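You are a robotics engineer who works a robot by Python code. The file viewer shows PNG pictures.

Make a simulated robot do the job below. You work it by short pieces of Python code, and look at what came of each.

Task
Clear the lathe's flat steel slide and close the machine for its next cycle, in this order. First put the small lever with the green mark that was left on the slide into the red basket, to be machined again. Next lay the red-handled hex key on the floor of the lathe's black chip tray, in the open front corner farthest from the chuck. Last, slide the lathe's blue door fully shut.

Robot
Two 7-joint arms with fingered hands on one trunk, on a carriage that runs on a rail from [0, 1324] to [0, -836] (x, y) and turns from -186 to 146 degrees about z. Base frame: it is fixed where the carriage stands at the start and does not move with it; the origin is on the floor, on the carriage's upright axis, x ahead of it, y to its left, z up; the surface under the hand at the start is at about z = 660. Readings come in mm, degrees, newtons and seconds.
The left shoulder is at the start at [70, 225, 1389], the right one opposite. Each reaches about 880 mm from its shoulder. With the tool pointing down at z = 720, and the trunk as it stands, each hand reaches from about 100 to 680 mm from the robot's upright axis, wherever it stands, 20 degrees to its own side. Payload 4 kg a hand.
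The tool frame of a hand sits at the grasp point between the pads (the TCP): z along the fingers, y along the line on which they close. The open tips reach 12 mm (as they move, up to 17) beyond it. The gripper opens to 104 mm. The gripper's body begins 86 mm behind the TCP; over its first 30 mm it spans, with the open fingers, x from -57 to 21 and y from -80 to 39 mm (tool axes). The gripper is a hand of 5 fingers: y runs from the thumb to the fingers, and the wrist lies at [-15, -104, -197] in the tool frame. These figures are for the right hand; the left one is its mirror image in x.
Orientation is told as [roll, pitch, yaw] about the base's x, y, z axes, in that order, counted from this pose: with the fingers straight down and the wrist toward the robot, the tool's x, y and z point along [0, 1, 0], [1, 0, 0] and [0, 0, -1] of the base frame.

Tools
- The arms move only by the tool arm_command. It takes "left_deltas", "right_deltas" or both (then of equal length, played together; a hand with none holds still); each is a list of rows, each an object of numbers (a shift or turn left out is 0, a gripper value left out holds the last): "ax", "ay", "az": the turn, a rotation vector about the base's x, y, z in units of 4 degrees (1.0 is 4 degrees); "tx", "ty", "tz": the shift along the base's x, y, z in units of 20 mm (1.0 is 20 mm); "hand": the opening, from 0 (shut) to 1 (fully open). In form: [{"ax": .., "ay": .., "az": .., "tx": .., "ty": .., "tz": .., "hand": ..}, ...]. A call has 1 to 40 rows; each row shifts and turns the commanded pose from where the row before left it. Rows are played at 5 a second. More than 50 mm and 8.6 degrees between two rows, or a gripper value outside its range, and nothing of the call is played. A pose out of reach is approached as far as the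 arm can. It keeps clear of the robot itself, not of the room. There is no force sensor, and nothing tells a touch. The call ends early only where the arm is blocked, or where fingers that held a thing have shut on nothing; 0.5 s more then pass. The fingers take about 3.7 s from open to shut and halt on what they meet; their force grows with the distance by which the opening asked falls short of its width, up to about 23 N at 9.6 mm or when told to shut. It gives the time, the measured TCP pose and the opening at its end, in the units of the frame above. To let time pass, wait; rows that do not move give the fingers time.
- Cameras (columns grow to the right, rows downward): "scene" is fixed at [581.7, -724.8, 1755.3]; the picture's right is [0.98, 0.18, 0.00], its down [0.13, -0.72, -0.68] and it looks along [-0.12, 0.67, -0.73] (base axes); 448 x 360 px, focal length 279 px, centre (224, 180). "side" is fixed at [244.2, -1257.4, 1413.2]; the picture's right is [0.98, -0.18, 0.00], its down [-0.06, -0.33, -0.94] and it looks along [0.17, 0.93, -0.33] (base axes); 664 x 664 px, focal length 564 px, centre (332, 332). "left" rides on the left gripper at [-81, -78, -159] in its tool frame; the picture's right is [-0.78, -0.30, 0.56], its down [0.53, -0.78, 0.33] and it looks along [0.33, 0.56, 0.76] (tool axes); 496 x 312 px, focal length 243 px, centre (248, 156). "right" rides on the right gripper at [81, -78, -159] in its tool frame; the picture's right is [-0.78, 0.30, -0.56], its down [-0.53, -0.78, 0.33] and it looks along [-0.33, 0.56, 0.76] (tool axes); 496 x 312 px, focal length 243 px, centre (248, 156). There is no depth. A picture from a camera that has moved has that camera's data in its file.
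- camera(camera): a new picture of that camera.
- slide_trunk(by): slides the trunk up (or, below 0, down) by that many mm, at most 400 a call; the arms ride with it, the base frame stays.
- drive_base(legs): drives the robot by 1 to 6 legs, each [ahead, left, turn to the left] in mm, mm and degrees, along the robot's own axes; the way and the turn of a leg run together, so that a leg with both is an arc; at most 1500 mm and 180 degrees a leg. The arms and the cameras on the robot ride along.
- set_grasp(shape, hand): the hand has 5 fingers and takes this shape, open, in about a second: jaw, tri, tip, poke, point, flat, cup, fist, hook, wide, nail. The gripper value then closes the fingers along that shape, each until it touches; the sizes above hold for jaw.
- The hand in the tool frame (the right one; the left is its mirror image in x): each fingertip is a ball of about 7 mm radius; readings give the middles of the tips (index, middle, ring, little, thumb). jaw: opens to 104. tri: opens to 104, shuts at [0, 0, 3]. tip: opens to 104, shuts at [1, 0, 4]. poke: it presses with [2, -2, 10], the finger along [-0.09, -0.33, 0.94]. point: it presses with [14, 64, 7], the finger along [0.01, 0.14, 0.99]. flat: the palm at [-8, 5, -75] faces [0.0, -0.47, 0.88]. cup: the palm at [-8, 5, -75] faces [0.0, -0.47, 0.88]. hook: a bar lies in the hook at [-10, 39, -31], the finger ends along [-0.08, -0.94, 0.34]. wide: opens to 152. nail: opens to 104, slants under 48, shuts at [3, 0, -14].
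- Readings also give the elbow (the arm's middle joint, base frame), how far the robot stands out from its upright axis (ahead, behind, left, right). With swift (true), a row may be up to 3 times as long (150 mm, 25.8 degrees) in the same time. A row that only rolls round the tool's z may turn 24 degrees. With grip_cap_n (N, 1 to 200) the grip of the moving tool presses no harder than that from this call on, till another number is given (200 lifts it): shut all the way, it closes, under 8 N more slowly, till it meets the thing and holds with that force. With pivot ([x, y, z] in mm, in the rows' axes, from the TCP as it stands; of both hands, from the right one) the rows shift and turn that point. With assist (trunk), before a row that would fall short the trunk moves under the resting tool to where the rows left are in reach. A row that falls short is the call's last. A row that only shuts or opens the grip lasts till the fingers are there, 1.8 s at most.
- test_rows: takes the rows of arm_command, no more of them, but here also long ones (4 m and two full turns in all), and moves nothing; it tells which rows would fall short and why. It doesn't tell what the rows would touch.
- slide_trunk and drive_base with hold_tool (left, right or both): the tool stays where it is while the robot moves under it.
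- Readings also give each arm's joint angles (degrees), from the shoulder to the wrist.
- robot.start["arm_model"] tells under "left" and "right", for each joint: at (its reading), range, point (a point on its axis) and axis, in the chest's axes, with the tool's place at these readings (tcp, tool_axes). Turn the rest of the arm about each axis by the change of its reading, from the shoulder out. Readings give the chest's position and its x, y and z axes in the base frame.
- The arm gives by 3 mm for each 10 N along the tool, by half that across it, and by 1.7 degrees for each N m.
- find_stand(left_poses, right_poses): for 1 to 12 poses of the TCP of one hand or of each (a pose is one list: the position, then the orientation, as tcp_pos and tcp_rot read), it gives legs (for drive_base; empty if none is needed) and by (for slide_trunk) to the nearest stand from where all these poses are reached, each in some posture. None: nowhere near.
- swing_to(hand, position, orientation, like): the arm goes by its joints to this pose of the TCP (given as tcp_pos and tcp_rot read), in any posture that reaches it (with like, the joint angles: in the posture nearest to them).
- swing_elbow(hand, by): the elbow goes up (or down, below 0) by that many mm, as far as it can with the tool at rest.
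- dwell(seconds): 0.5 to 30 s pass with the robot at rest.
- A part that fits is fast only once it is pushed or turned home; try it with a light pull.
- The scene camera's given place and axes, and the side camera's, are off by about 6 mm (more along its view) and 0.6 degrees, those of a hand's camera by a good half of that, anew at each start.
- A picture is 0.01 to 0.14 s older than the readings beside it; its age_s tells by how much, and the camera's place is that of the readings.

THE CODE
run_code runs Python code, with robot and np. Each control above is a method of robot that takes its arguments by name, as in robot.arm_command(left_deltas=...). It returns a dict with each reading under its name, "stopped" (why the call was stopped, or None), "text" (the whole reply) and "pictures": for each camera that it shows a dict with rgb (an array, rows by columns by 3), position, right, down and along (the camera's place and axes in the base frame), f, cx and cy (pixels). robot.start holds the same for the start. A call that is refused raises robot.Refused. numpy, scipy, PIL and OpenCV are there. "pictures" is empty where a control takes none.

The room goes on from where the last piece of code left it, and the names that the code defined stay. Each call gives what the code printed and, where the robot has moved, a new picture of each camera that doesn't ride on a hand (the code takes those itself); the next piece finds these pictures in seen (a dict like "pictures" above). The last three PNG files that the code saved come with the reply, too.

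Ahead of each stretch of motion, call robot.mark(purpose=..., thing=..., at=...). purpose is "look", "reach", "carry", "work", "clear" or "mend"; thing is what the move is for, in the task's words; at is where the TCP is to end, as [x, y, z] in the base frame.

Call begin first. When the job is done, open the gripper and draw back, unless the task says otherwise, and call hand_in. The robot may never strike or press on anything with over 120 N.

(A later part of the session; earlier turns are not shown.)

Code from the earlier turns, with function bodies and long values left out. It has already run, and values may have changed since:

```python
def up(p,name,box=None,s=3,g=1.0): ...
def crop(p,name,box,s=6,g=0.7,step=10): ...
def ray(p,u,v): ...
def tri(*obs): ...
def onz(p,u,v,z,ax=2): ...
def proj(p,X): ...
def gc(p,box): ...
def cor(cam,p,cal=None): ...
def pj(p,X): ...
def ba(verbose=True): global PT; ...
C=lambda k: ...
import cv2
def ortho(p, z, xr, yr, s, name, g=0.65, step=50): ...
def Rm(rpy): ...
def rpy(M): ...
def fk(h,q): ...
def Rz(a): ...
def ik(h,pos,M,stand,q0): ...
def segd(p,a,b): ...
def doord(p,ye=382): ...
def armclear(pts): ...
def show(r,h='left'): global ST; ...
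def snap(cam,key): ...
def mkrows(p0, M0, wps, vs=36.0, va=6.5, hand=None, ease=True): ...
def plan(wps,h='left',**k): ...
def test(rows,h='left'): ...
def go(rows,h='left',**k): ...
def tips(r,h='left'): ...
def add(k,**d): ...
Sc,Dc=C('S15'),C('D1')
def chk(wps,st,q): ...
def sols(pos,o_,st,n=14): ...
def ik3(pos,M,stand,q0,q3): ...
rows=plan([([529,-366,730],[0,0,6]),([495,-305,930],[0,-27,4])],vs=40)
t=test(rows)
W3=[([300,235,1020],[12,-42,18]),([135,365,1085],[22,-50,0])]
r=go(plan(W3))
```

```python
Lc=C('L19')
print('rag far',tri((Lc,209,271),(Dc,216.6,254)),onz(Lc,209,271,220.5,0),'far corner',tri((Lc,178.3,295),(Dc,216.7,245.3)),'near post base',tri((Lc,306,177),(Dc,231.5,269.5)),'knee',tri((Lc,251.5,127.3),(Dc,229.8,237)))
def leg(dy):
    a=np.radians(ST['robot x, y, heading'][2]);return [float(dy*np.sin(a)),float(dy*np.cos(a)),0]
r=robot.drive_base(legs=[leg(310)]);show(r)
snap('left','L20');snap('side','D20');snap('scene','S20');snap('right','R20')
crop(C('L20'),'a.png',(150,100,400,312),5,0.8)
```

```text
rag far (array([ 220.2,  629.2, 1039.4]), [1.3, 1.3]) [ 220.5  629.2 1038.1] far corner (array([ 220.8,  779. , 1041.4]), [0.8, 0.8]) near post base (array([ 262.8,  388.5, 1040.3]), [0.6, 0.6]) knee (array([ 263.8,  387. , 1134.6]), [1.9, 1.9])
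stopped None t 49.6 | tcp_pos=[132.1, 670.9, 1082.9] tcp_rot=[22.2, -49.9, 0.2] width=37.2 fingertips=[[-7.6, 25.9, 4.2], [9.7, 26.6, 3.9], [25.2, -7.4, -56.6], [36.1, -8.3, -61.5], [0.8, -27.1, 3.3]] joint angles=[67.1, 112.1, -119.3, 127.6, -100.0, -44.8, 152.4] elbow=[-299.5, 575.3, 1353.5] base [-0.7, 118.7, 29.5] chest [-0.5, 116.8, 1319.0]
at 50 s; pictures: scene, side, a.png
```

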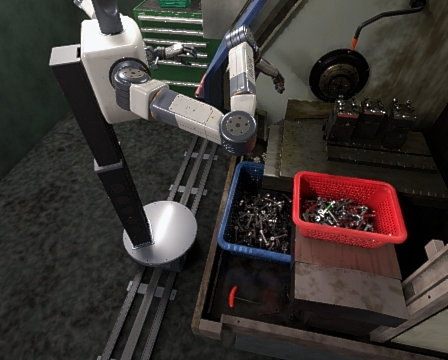

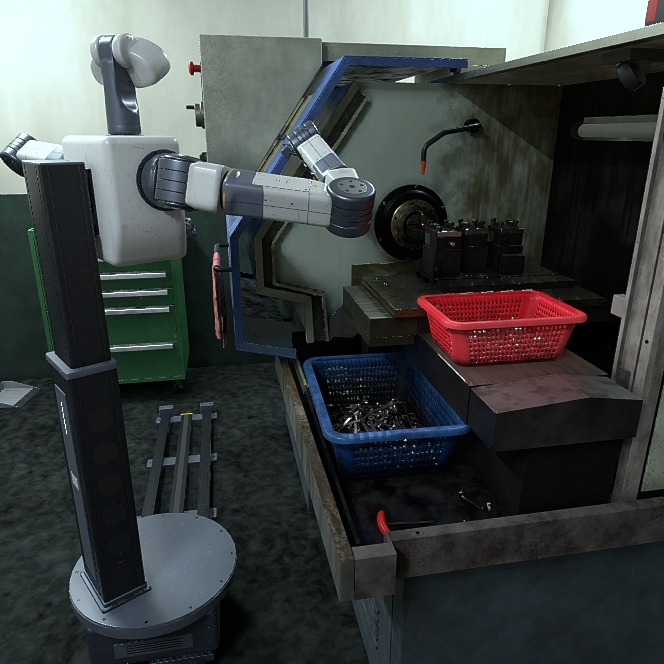

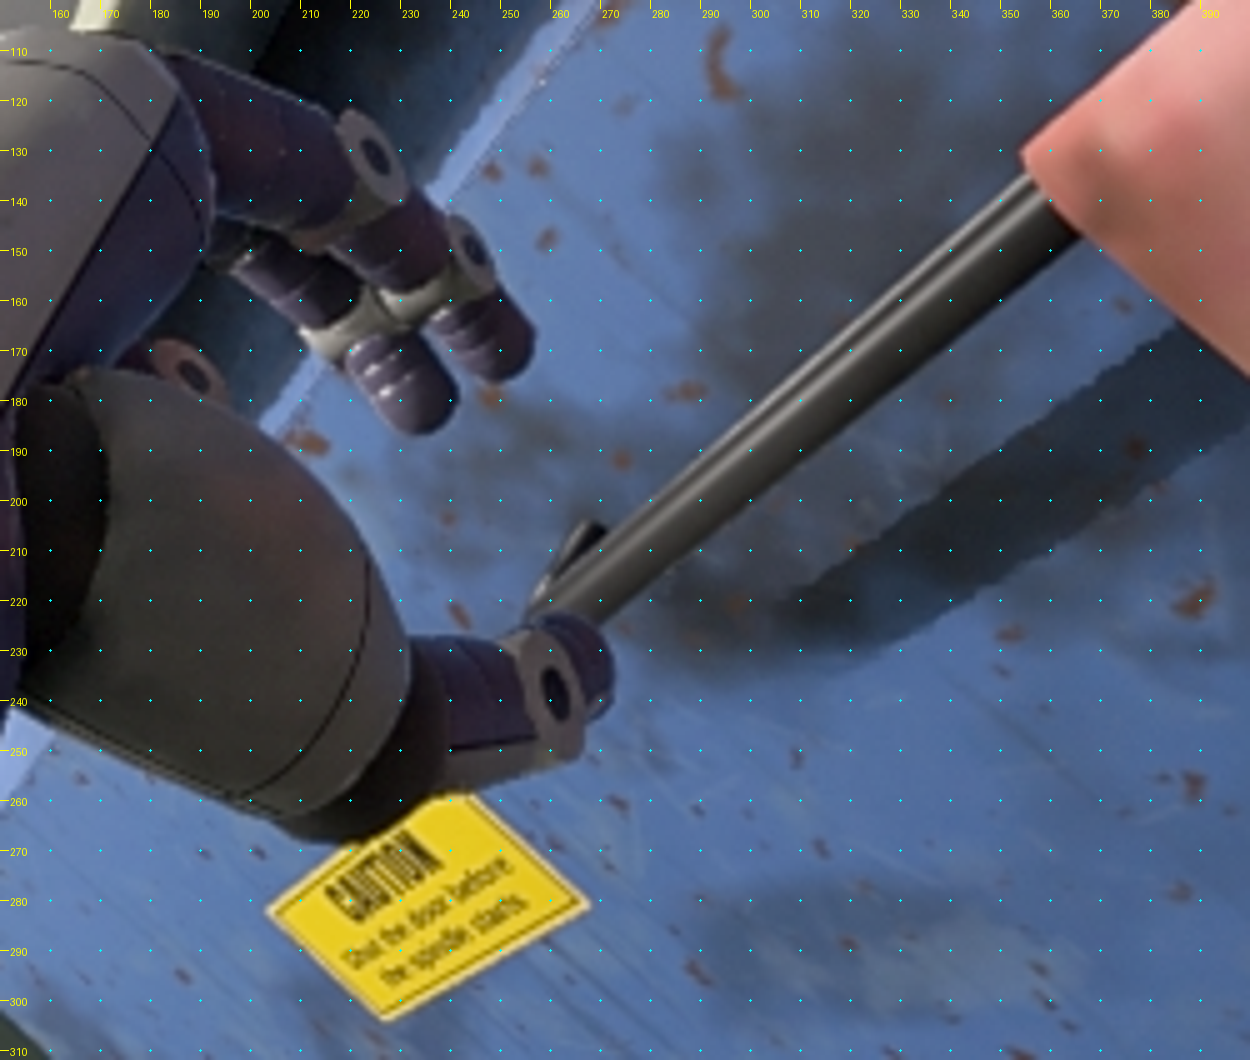

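```python
Lc=C('L20')
a=onz(Lc,350,150.3,220.6,0);b=onz(Lc,280,207.3,220.6,0);print(a,b,'dia',onz(Lc,350,140,220.6,0),onz(Lc,350,160,220.6,0))
zb=(a[2]+b[2]+2*1040.3)/4
bar=np.array([220.6,715,zb]);M=Rm([22,-50,0]);tg=bar+3*np.array([.766,0,-.643])
rows=plan([(tg-42*M[:,2],[22,-50,0]),(tg,[22,-50,0])],vs=17)
t=test(rows)
if t['text'].startswith('every') and abs(a[2]-1040)<4:
    robot.mark(purpose='reach',thing="lathe's blue door",at=tg.round().tolist())
    r=go(rows,grip_cap_n=200);print(tips(r)[[0,1,4]])
    snap('left','L21');snap('side','D21')
    crop(C('L21'),'a.png',(170,100,370,280),5,0.7)
    crop(C('D21'),'b.png',(180,215,260,295),10,0.7)
```

```text
[ 220.6  619.2 1039.9] [ 220.6  728.1 1041.7] dia [ 220.6  611.8 1047. ] [ 220.6  626.3 1032.9]
9 rows: every row is in reach
left fingertips at the last pose, as now bent (base frame): [[245.0, 709.0, 1055.0], [240.0, 725.0, 1059.0], [171.0, 718.0, 1073.0], [163.0, 726.0, 1079.0], [208.0, 716.0, 1017.0]]
stopped None t 51.7 | tcp_pos=[222.3, 716.5, 1038.7] tcp_rot=[21.9, -50.0, 0.0] width=37.2 fingertips=[[-7.6, 25.9, 4.2], [9.7, 26.6, 3.9], [25.2, -7.4, -56.6], [36.1, -8.3, -61.5], [0.8, -27.1, 3.3]] joint angles=[68.9, 91.7, -117.9, 113.6, -86.8, -46.6, 147.0] elbow=[-213.0, 644.9, 1309.4] base [-0.7, 118.7, 29.5] chest [0.1, 117.9, 1319.5]
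[[ 244.1   711.01 1054.21]
 [ 239.4   726.95 1059.08]
 [ 207.    718.47 1016.16]]
at 52 s; pictures: scene, side, a.png, b.png
```

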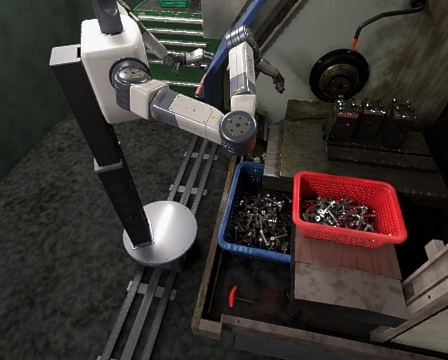

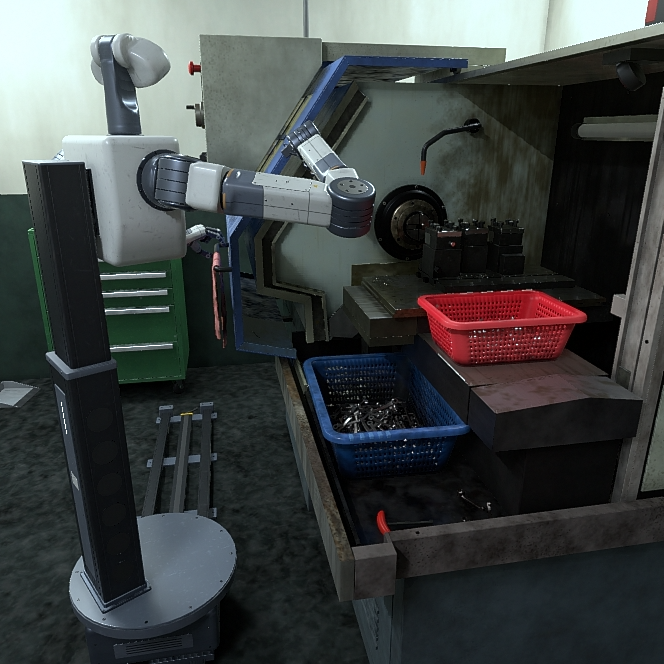

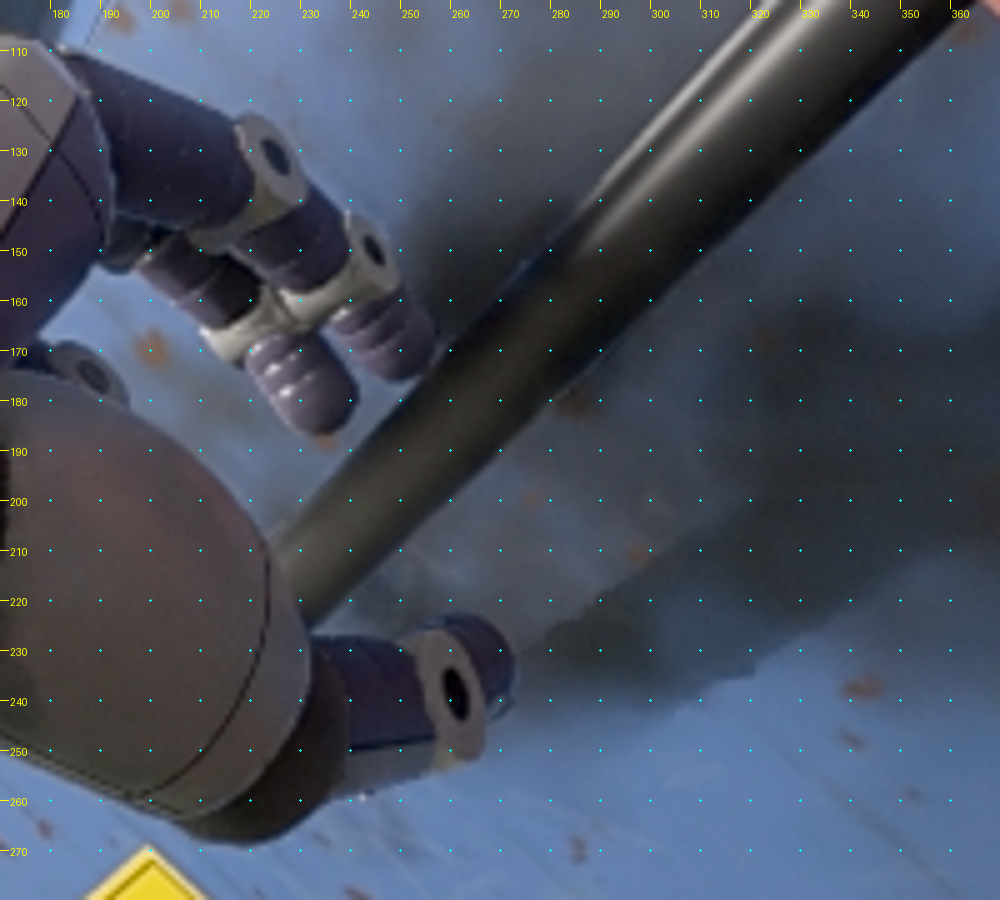

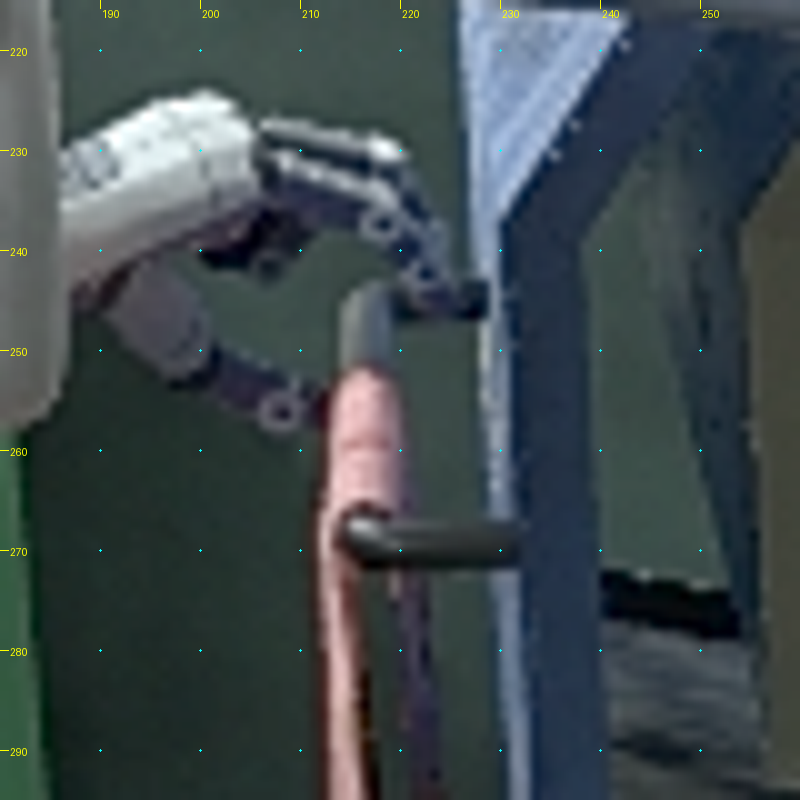

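```python
r=go([{'hand':0.0},{}]);snap('left','L22');G0=r
robot.mark(purpose='work',thing="lathe's blue door",at=[222,-110,1039])
if 7<r['left_width']<22:
    r=go([{'ty':-v} for v in(.15,.3,.45,.5,.4,.2)]);snap('left','L23')
    up(C('L22'),'a.png',None,2,0.7);up(C('L23'),'b.png',None,2,0.7)
def label(k):
    p=C(k);im=p['rgb'].astype(float);m=((im[...,0]-im[...,2]>60)&(im[...,1]-im[...,2]>50));m[:255]=0
    ys,xs=np.nonzero(m);return xs.mean().round(1),ys.mean().round(1),len(xs)
def slip(k):
    a=cv2.cvtColor(C('L22')['rgb'],cv2.COLOR_RGB2GRAY);b=cv2.cvtColor(C(k)['rgb'],cv2.COLOR_RGB2GRAY)
    f=lambda p:(p['rgb'][...,0].astype(np.float32)+5)/(p['rgb'][...,2].astype(np.float32)+5)
    res=cv2.matchTemplate(f(C(k)),f(C('L22'))[222:285,275:360],cv2.TM_CCOEFF_NORMED);_,v,_,l=cv2.minMaxLoc(res)
    return (l[0]-275,l[1]-222),round(v,2),'spot y',onz(C(k),341.5+l[0]-275,237.5+l[1]-222,263,0)
print(slip('L22'),slip('L23'))
```

```text
stopped None t 54.0 | tcp_pos=[224.3, 714.3, 1036.0] tcp_rot=[21.8, -49.9, -0.1] width=5.1 fingertips=[[-8.1, 7.1, 3.1], [11.5, 10.6, 3.4], [25.4, -6.9, -62.1], [36.0, -7.6, -67.1], [-0.6, -9.7, 2.7]] joint angles=[68.8, 91.4, -118.0, 113.4, -86.7, -46.6, 146.9] elbow=[-211.2, 647.0, 1307.2] base [-0.7, 118.7, 29.5] chest [0.7, 119.7, 1319.1]
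Traceback (most recent call last):
  File "code34", line 15, in <module>
    print(slip('L22'),slip('L23'))
                      ~~~~^^^^^^^
  File "code34", line 11, in slip
    a=cv2.cvtColor(C('L22')['rgb'],cv2.COLOR_RGB2GRAY);b=cv2.cvtColor(C(k)['rgb'],cv2.COLOR_RGB2GRAY)
                                                                      ~^^^
  File "code6", line 69, in <lambda>
    C=lambda k:cor(*PIC[k])
                    ~~~^^^
KeyError: 'L23'
at 54 s; pictures: scene, side
```

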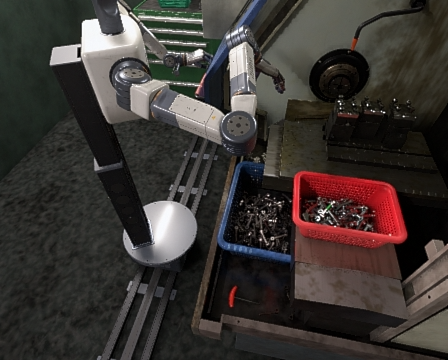

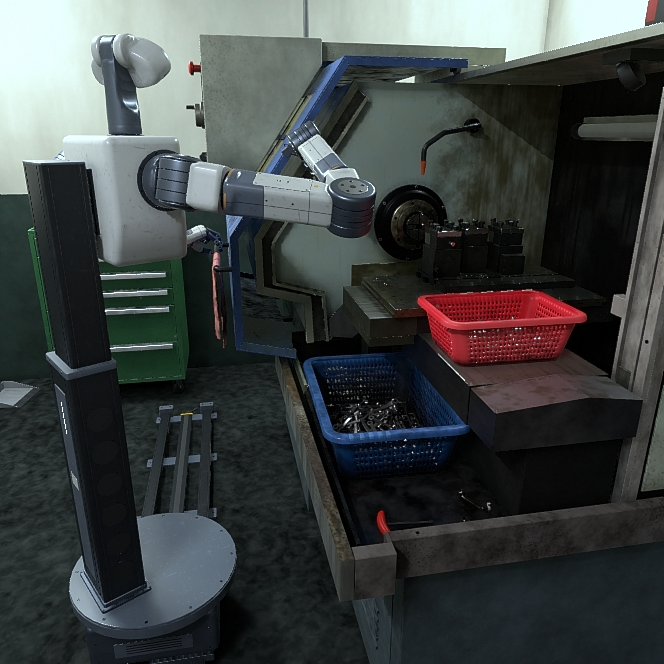

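```python
snap('side','D22')
crop(C('L22'),'a.png',(170,100,370,280),5,0.7)
crop(C('D22'),'b.png',(180,215,260,295),10,0.7)
```

```text
at 54 s; pictures: a.png, b.png
```

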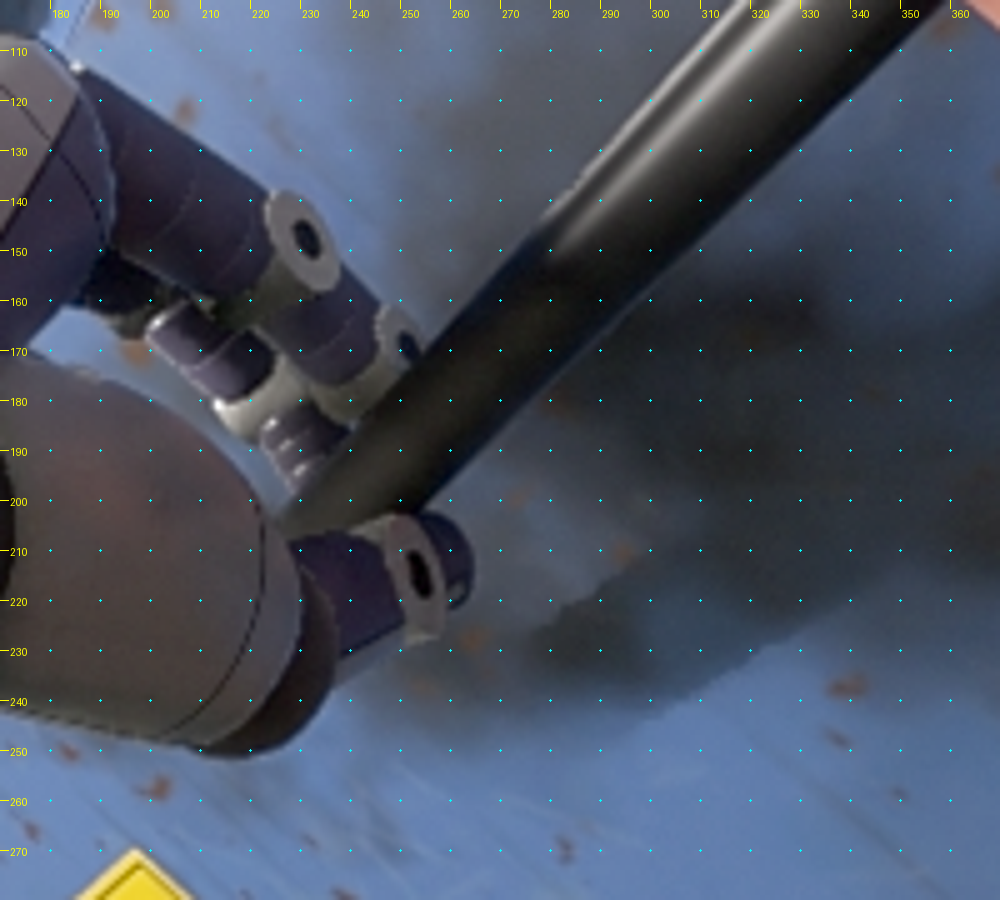

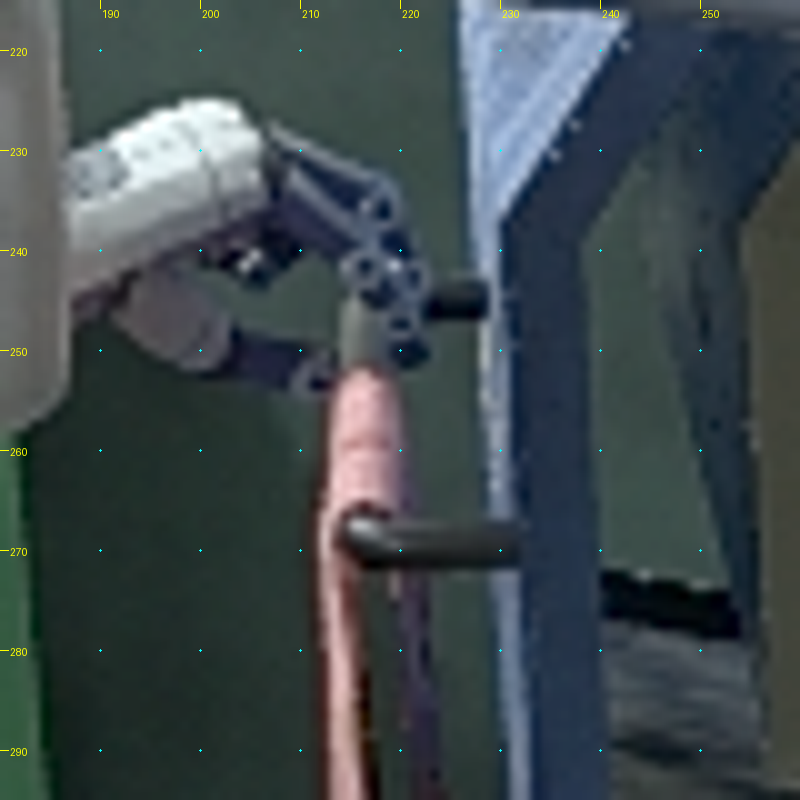

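```python
r=go([{'ty':-v} for v in(.15,.3,.45,.5,.4,.2)]);snap('left','L23')
up(C('L22'),'a.png',None,2,0.7);up(C('L23'),'b.png',None,2,0.7)
print(slip('L22'),slip('L23'))
```

```text
stopped None t 55.7 | tcp_pos=[228.4, 681.2, 1029.9] tcp_rot=[21.1, -49.5, 0.5] width=3.5 fingertips=[[-7.1, 2.7, 2.1], [11.3, 6.1, 2.0], [24.6, -5.2, -64.8], [36.8, -6.6, -71.5], [2.3, -5.1, 0.6]] joint angles=[66.7, 90.3, -118.8, 118.7, -81.8, -49.9, 138.8] elbow=[-205.8, 648.9, 1306.5] base [-0.7, 118.6, 29.5] chest [4.6, 121.1, 1319.2]
((0, 0), 1.0, 'spot y', array([263. , 709.8, 950.5])) ((-24, 8), 0.96, 'spot y', array([263. , 698.1, 951.3]))
at 56 s; pictures: scene, side, a.png, b.png
```

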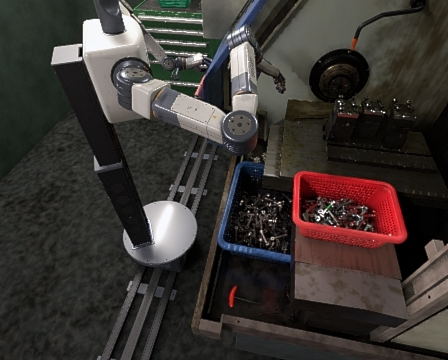

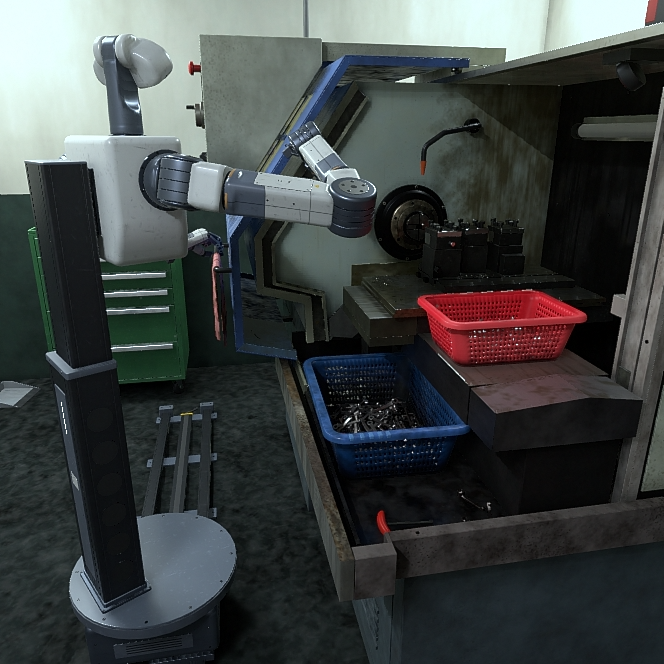

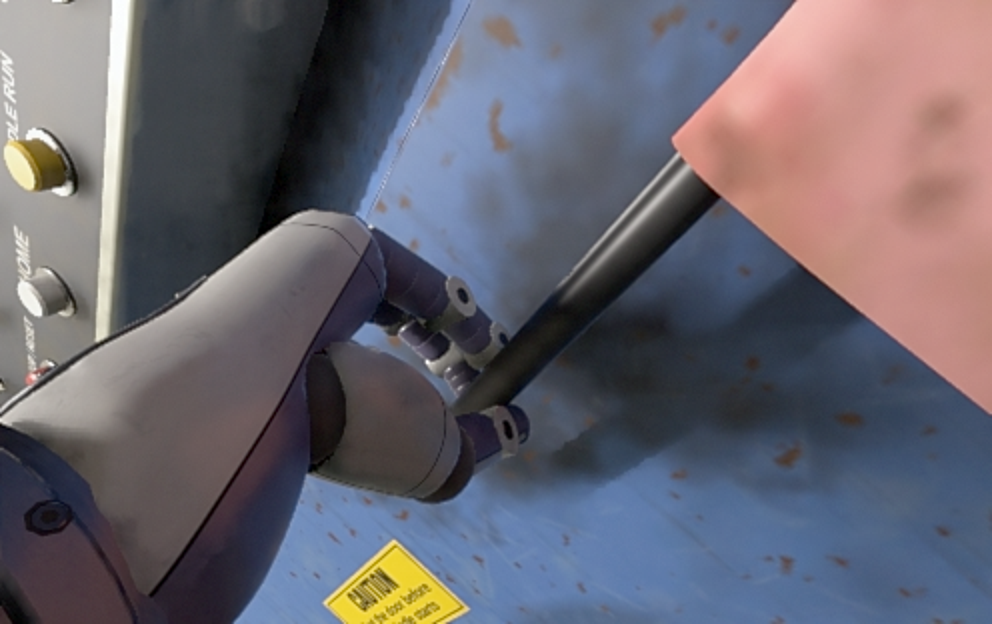

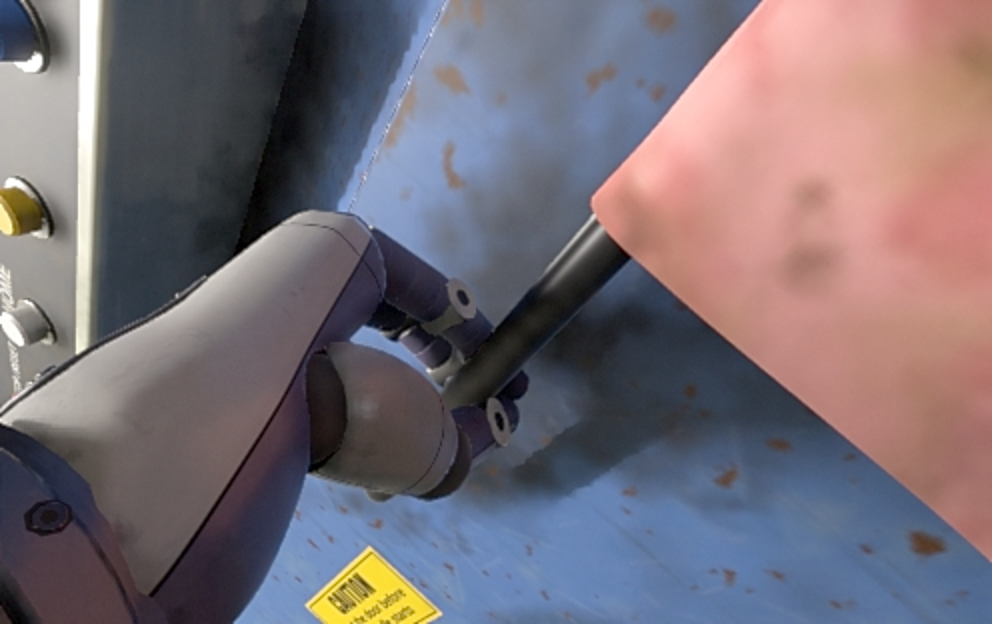

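```python
print('rag edge',onz(C('L22'),347.5,88,220.6,0),onz(C('L23'),305.5,117.5,220.6,0))
Mg=Rm([22,-50,0]);pc=np.array([222.5,676.,1038.6])
W4=[(pc-40*Mg[:,2]+[0,15,0],[22,-50,0]),([175,760,1055],[27,-50,0]),([180,822,1025],[30,-50,0])]
chk(W4+[([250,835,1010],[30,-50,0]),([250,700,1010],[30,-50,0])],(119,29.5,1319),np.array(ST['left_joint angles']))
rows=[{'hand':0.38},{}]+mkrows(pc,Mg,W4,vs=28)
t=test(rows)
```

```text
rag edge [ 220.6  607.  1039.4] [ 220.6  598.2 1039.7]
   [ 194.  676. 1062.] [22, -50, 0] [  67.   99. -117.  124.  -86.  -46.  141.] 0.0 elb [-249.  626. 1325.] wr [ -17.  616. 1104.] 279
   [ 175  760 1055] [27, -50, 0] [  67.   99. -115.  112.  -92.  -47.  152.] 0.0 elb [-246.  627. 1324.] wr [ -32.  684. 1092.] 294
   [ 180  822 1025] [30, -50, 0] [  66.   91. -117.   97.  -93.  -51.  158.] 0.0 elb [-210.  650. 1306.] wr [ -24.  736. 1060.] 286
   [ 250  835 1010] [30, -50, 0] [  67.   80. -115.   90.  -86.  -49.  154.] 0.0 elb [-155.  671. 1281.] wr [  46.  749. 1045.] 215
   [ 250  700 1010] [30, -50, 0] [  63.   81. -117.  114.  -73.  -59.  128.] 0.0 elb [-165.  667. 1280.] wr [  46.  614. 1045.] 215
11 rows: every row is in reach
left fingertips at the last pose, as now bent (base frame): [[186.0, 816.0, 1025.0], [182.0, 832.0, 1032.0], [124.0, 810.0, 1066.0], [115.0, 818.0, 1072.0], [177.0, 823.0, 1022.0]]
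at 56 s; pictures: scene, side
```

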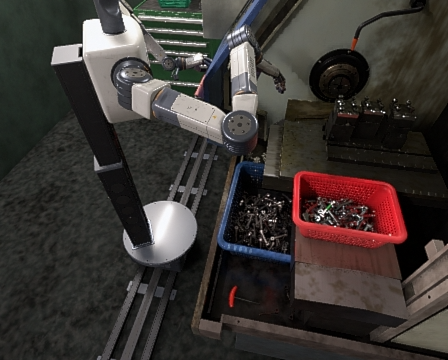

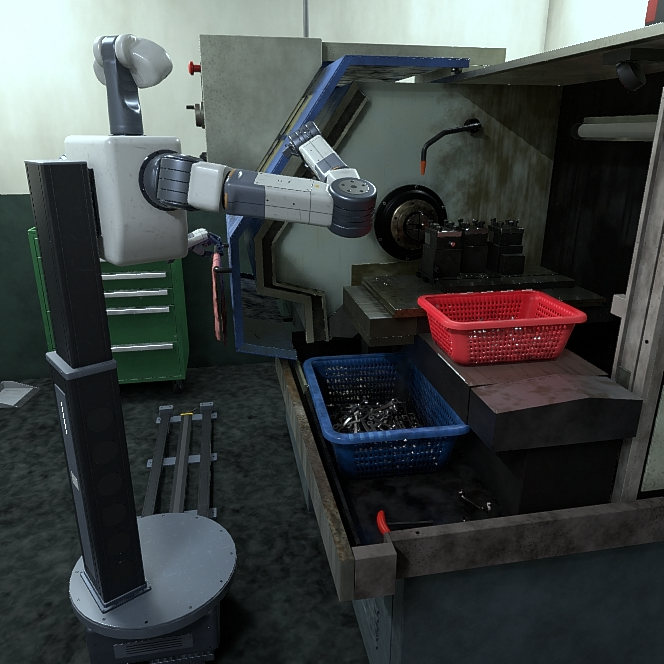

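```python
robot.mark(purpose='mend',thing="lathe's blue door",at=[250,825,1010])
W4=[(pc-40*Mg[:,2]+[0,15,0],[22,-50,0]),([175,750,1055],[27,-50,0]),([180,808,1025],[30,-50,0])]
rows=[{'hand':0.38},{}]+mkrows(pc,Mg,W4,vs=28)
r=go(rows);snap('left','L24')
r=robot.set_grasp(shape='fist',hand='left');show(r)
snap('left','L25');snap('side','D25')
crop(C('L25'),'a.png',(120,60,420,312),4,0.7)
crop(C('D25'),'b.png',(170,215,260,295),10,0.7)
```

```text
stopped None t 59.1 | tcp_pos=[179.8, 806.0, 1026.3] tcp_rot=[30.0, -50.1, -0.3] width=39.8 fingertips=[[-9.7, 27.8, 3.7], [9.6, 26.7, 3.6], [25.2, -7.0, -56.4], [35.4, -8.3, -62.2], [0.1, -27.5, 3.2]] joint angles=[67.9, 91.6, -119.0, 99.8, -92.0, -51.7, 155.6] elbow=[-213.2, 646.0, 1304.9] base [-0.7, 118.7, 29.5] chest [0.9, 117.9, 1319.4]
stopped None t 60.7 | tcp_pos=[179.7, 805.6, 1026.7] tcp_rot=[30.0, -50.1, -0.2] width=0.2 fingertips=[[-4.5, -4.7, -55.9], [10.1, -6.6, -55.1], [25.8, -9.7, -58.4], [37.4, -11.1, -59.2], [-20.3, 20.0, -19.1]] joint angles=[67.9, 91.6, -119.0, 100.0, -91.9, -51.6, 155.4] elbow=[-211.9, 648.3, 1307.7] base [-0.7, 118.7, 29.5] chest [0.8, 117.9, 1319.4]
at 61 s; pictures: scene, side, a.png, b.png
```

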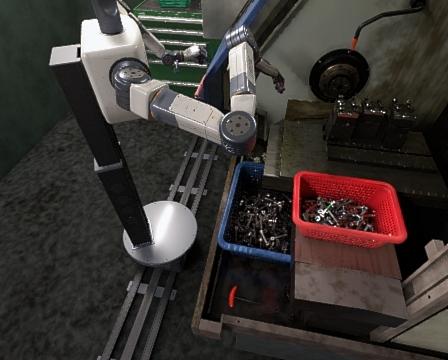

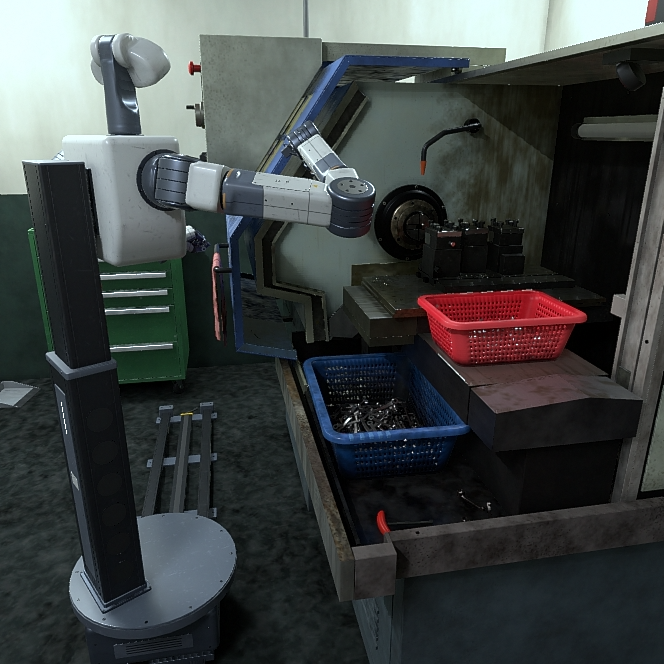

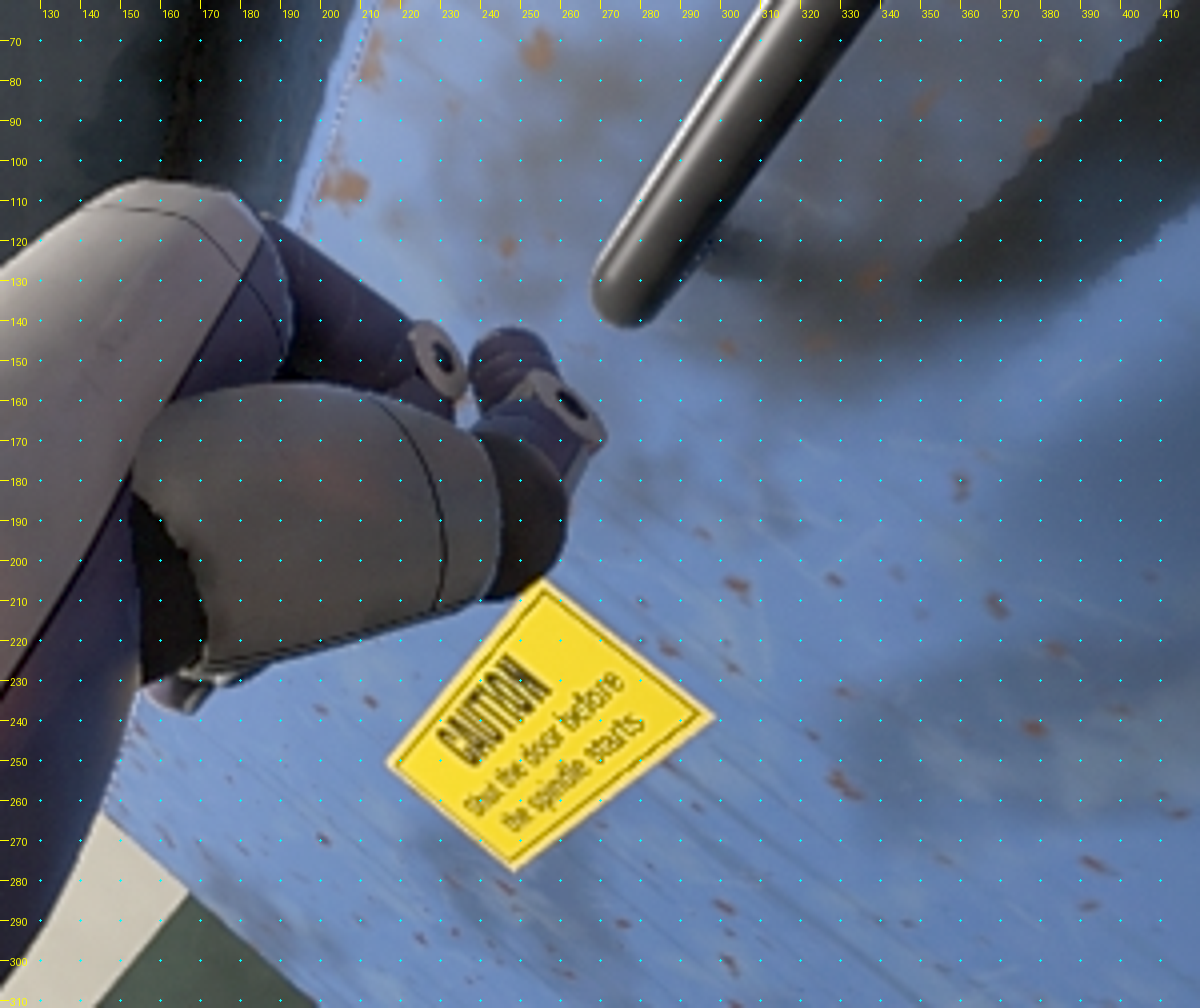

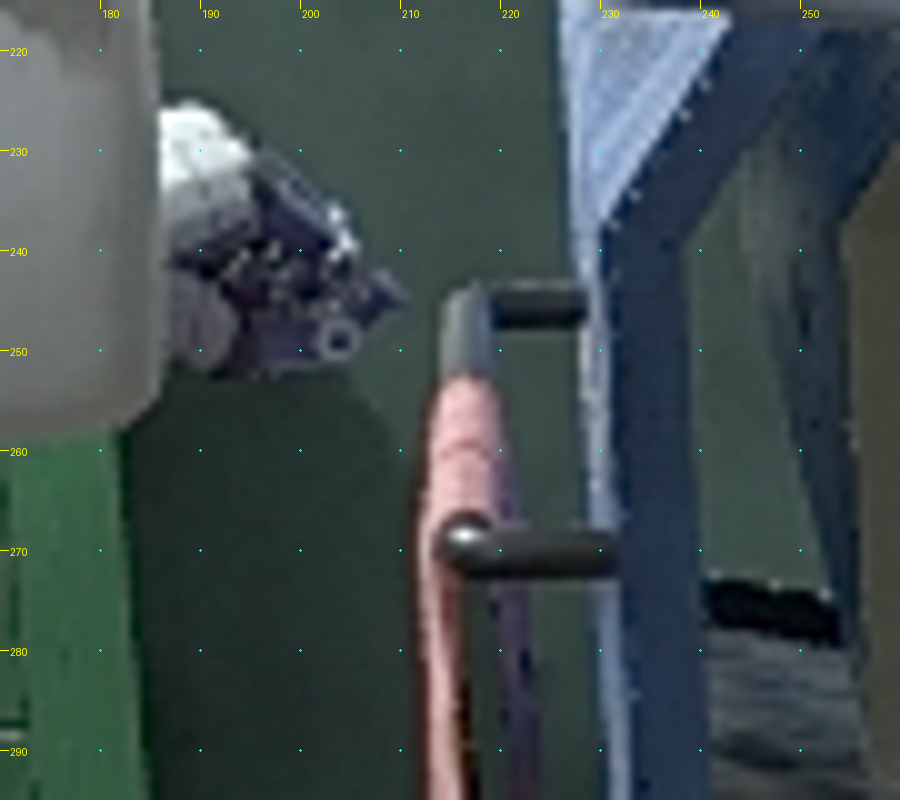

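```python
Lc=C('L25')
print('corner',onz(Lc,277,133,220.6,0),'post base (before move)',onz(C('L20'),268,207,263,0))
print('label',onz(Lc,255.5,204,263,0),onz(Lc,299,239,263,0),'label before',onz(C('L20'),268,281,263,0),onz(C('L20'),227,304.5,263,0),onz(Lc,248.3,278,263,0))
print('far edge',onz(Lc,146,263,263,0),onz(Lc,198,310,263,0))
print(tips(ST))
print('block',PT['blk'],PT['blk2'],PT['railend'])
crop(C('S'),'a.png',(370,200,448,360),6,0.7)
crop(C('D'),'b.png',(480,0,664,560),2,0.7,20)
print('column',tri((C('S'),429,297),(C('D'),646.3,341.5)))
```

```text
corner [ 220.6  767.5 1038.5] post base (before move) [ 263.   779.4 1043.2]
label [ 263.   902.1 1013.6] [263.  903.  944.1] label before [263.  911.1 946.2] [ 263.  1070.4  946.1] [ 263.  1064.9  943.7]
far edge [ 263.  1350.9 1132.7] [ 263.  1358.5  956.2]
[[ 141.16  773.89 1052.7 ]
 [ 134.92  786.95 1055.48]
 [ 124.76  798.94 1059.98]
 [ 118.91  808.6  1063.07]
 [ 187.53  778.44 1046.14]]
block [ 435.4  -455.92  718.72] [ 509.35 -488.04  717.46] [ 453.98 -427.58  696.06]
column (array([1020.6, -386.2, 1044.9]), [0.1, 0.1])
at 61 s; pictures: a.png, b.png
```

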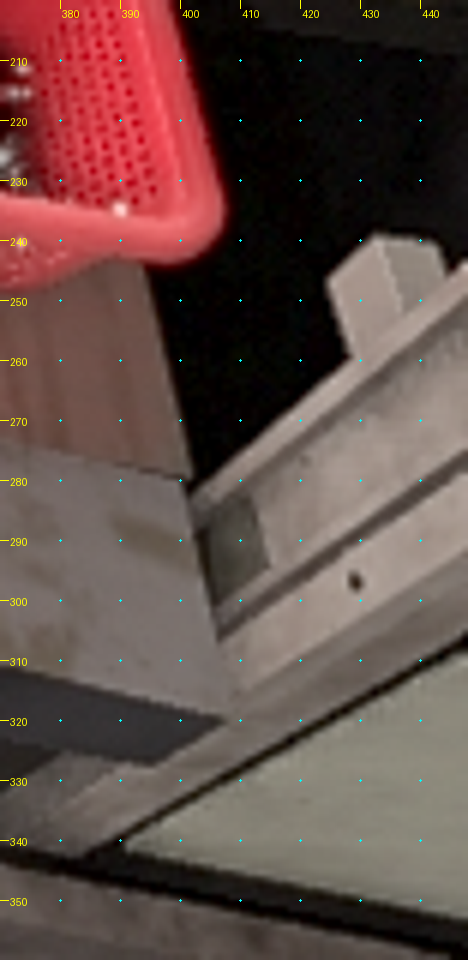

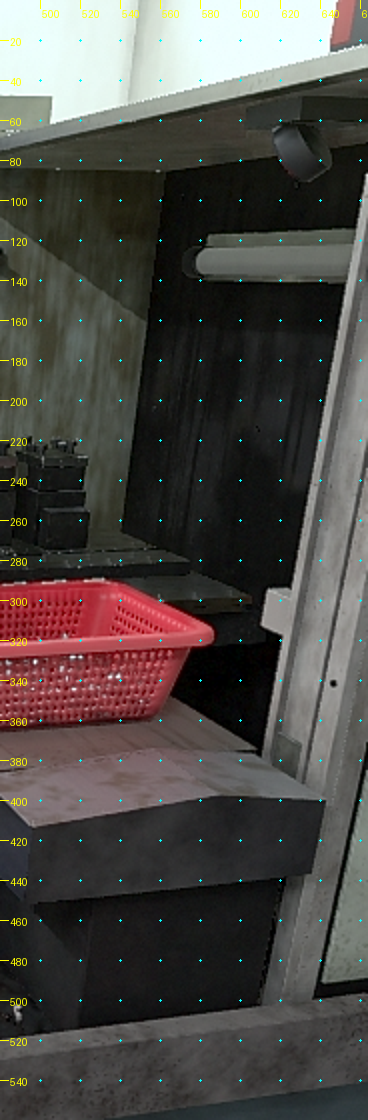

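```python
O=[30,-50,0]
r=go(plan([([208,828,1011],O),([240,830,1006.5],O)],vs=18));snap('left','L26');snap('side','D26')
print(tips(r)[4])
if r['stopped'] is None and abs(r['left_tcp_pos'][0]-240)<4:
    robot.mark(purpose='work',thing="lathe's blue door",at=[240,0,1006])
    r=go([{'ty':-v} for v in(.3,.4,.4,.5,.6,.6,.5,.2)]);snap('left','L27');snap('side','D27')
    crop(C('L27'),'c.png',(120,60,420,312),4,0.7)
crop(C('L26'),'a.png',(120,60,420,312),4,0.7)
crop(C('D26'),'b.png',(170,215,260,295),10,0.7)
```

```text
stopped None t 62.3 | tcp_pos=[241.8, 831.9, 1004.6] tcp_rot=[30.1, -50.2, 0.2] width=0.2 fingertips=[[-5.4, -4.8, -58.3], [11.6, -6.6, -56.7], [24.6, -9.0, -63.3], [37.3, -10.9, -66.4], [-19.1, 17.2, -19.6]] joint angles=[66.9, 80.4, -116.5, 90.2, -85.8, -50.7, 154.6] elbow=[-156.5, 671.0, 1282.3] base [-0.7, 118.7, 29.5] chest [0.9, 117.9, 1319.4]
[ 247.23  805.56 1022.54]
stopped None t 64.4 | tcp_pos=[240.1, 767.2, 1006.8] tcp_rot=[28.7, -50.3, 1.5] width=0.2 fingertips=[[-5.9, -5.0, -58.6], [11.6, -6.6, -56.7], [24.6, -9.0, -63.3], [37.3, -10.9, -66.4], [-19.1, 17.2, -19.6]] joint angles=[64.0, 82.9, -115.5, 103.3, -78.8, -53.9, 141.5] elbow=[-170.2, 667.2, 1284.1] base [-0.7, 118.7, 29.5] chest [-1.2, 119.3, 1319.3]
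at 64 s; pictures: scene, side, c.png, a.png, b.png
```

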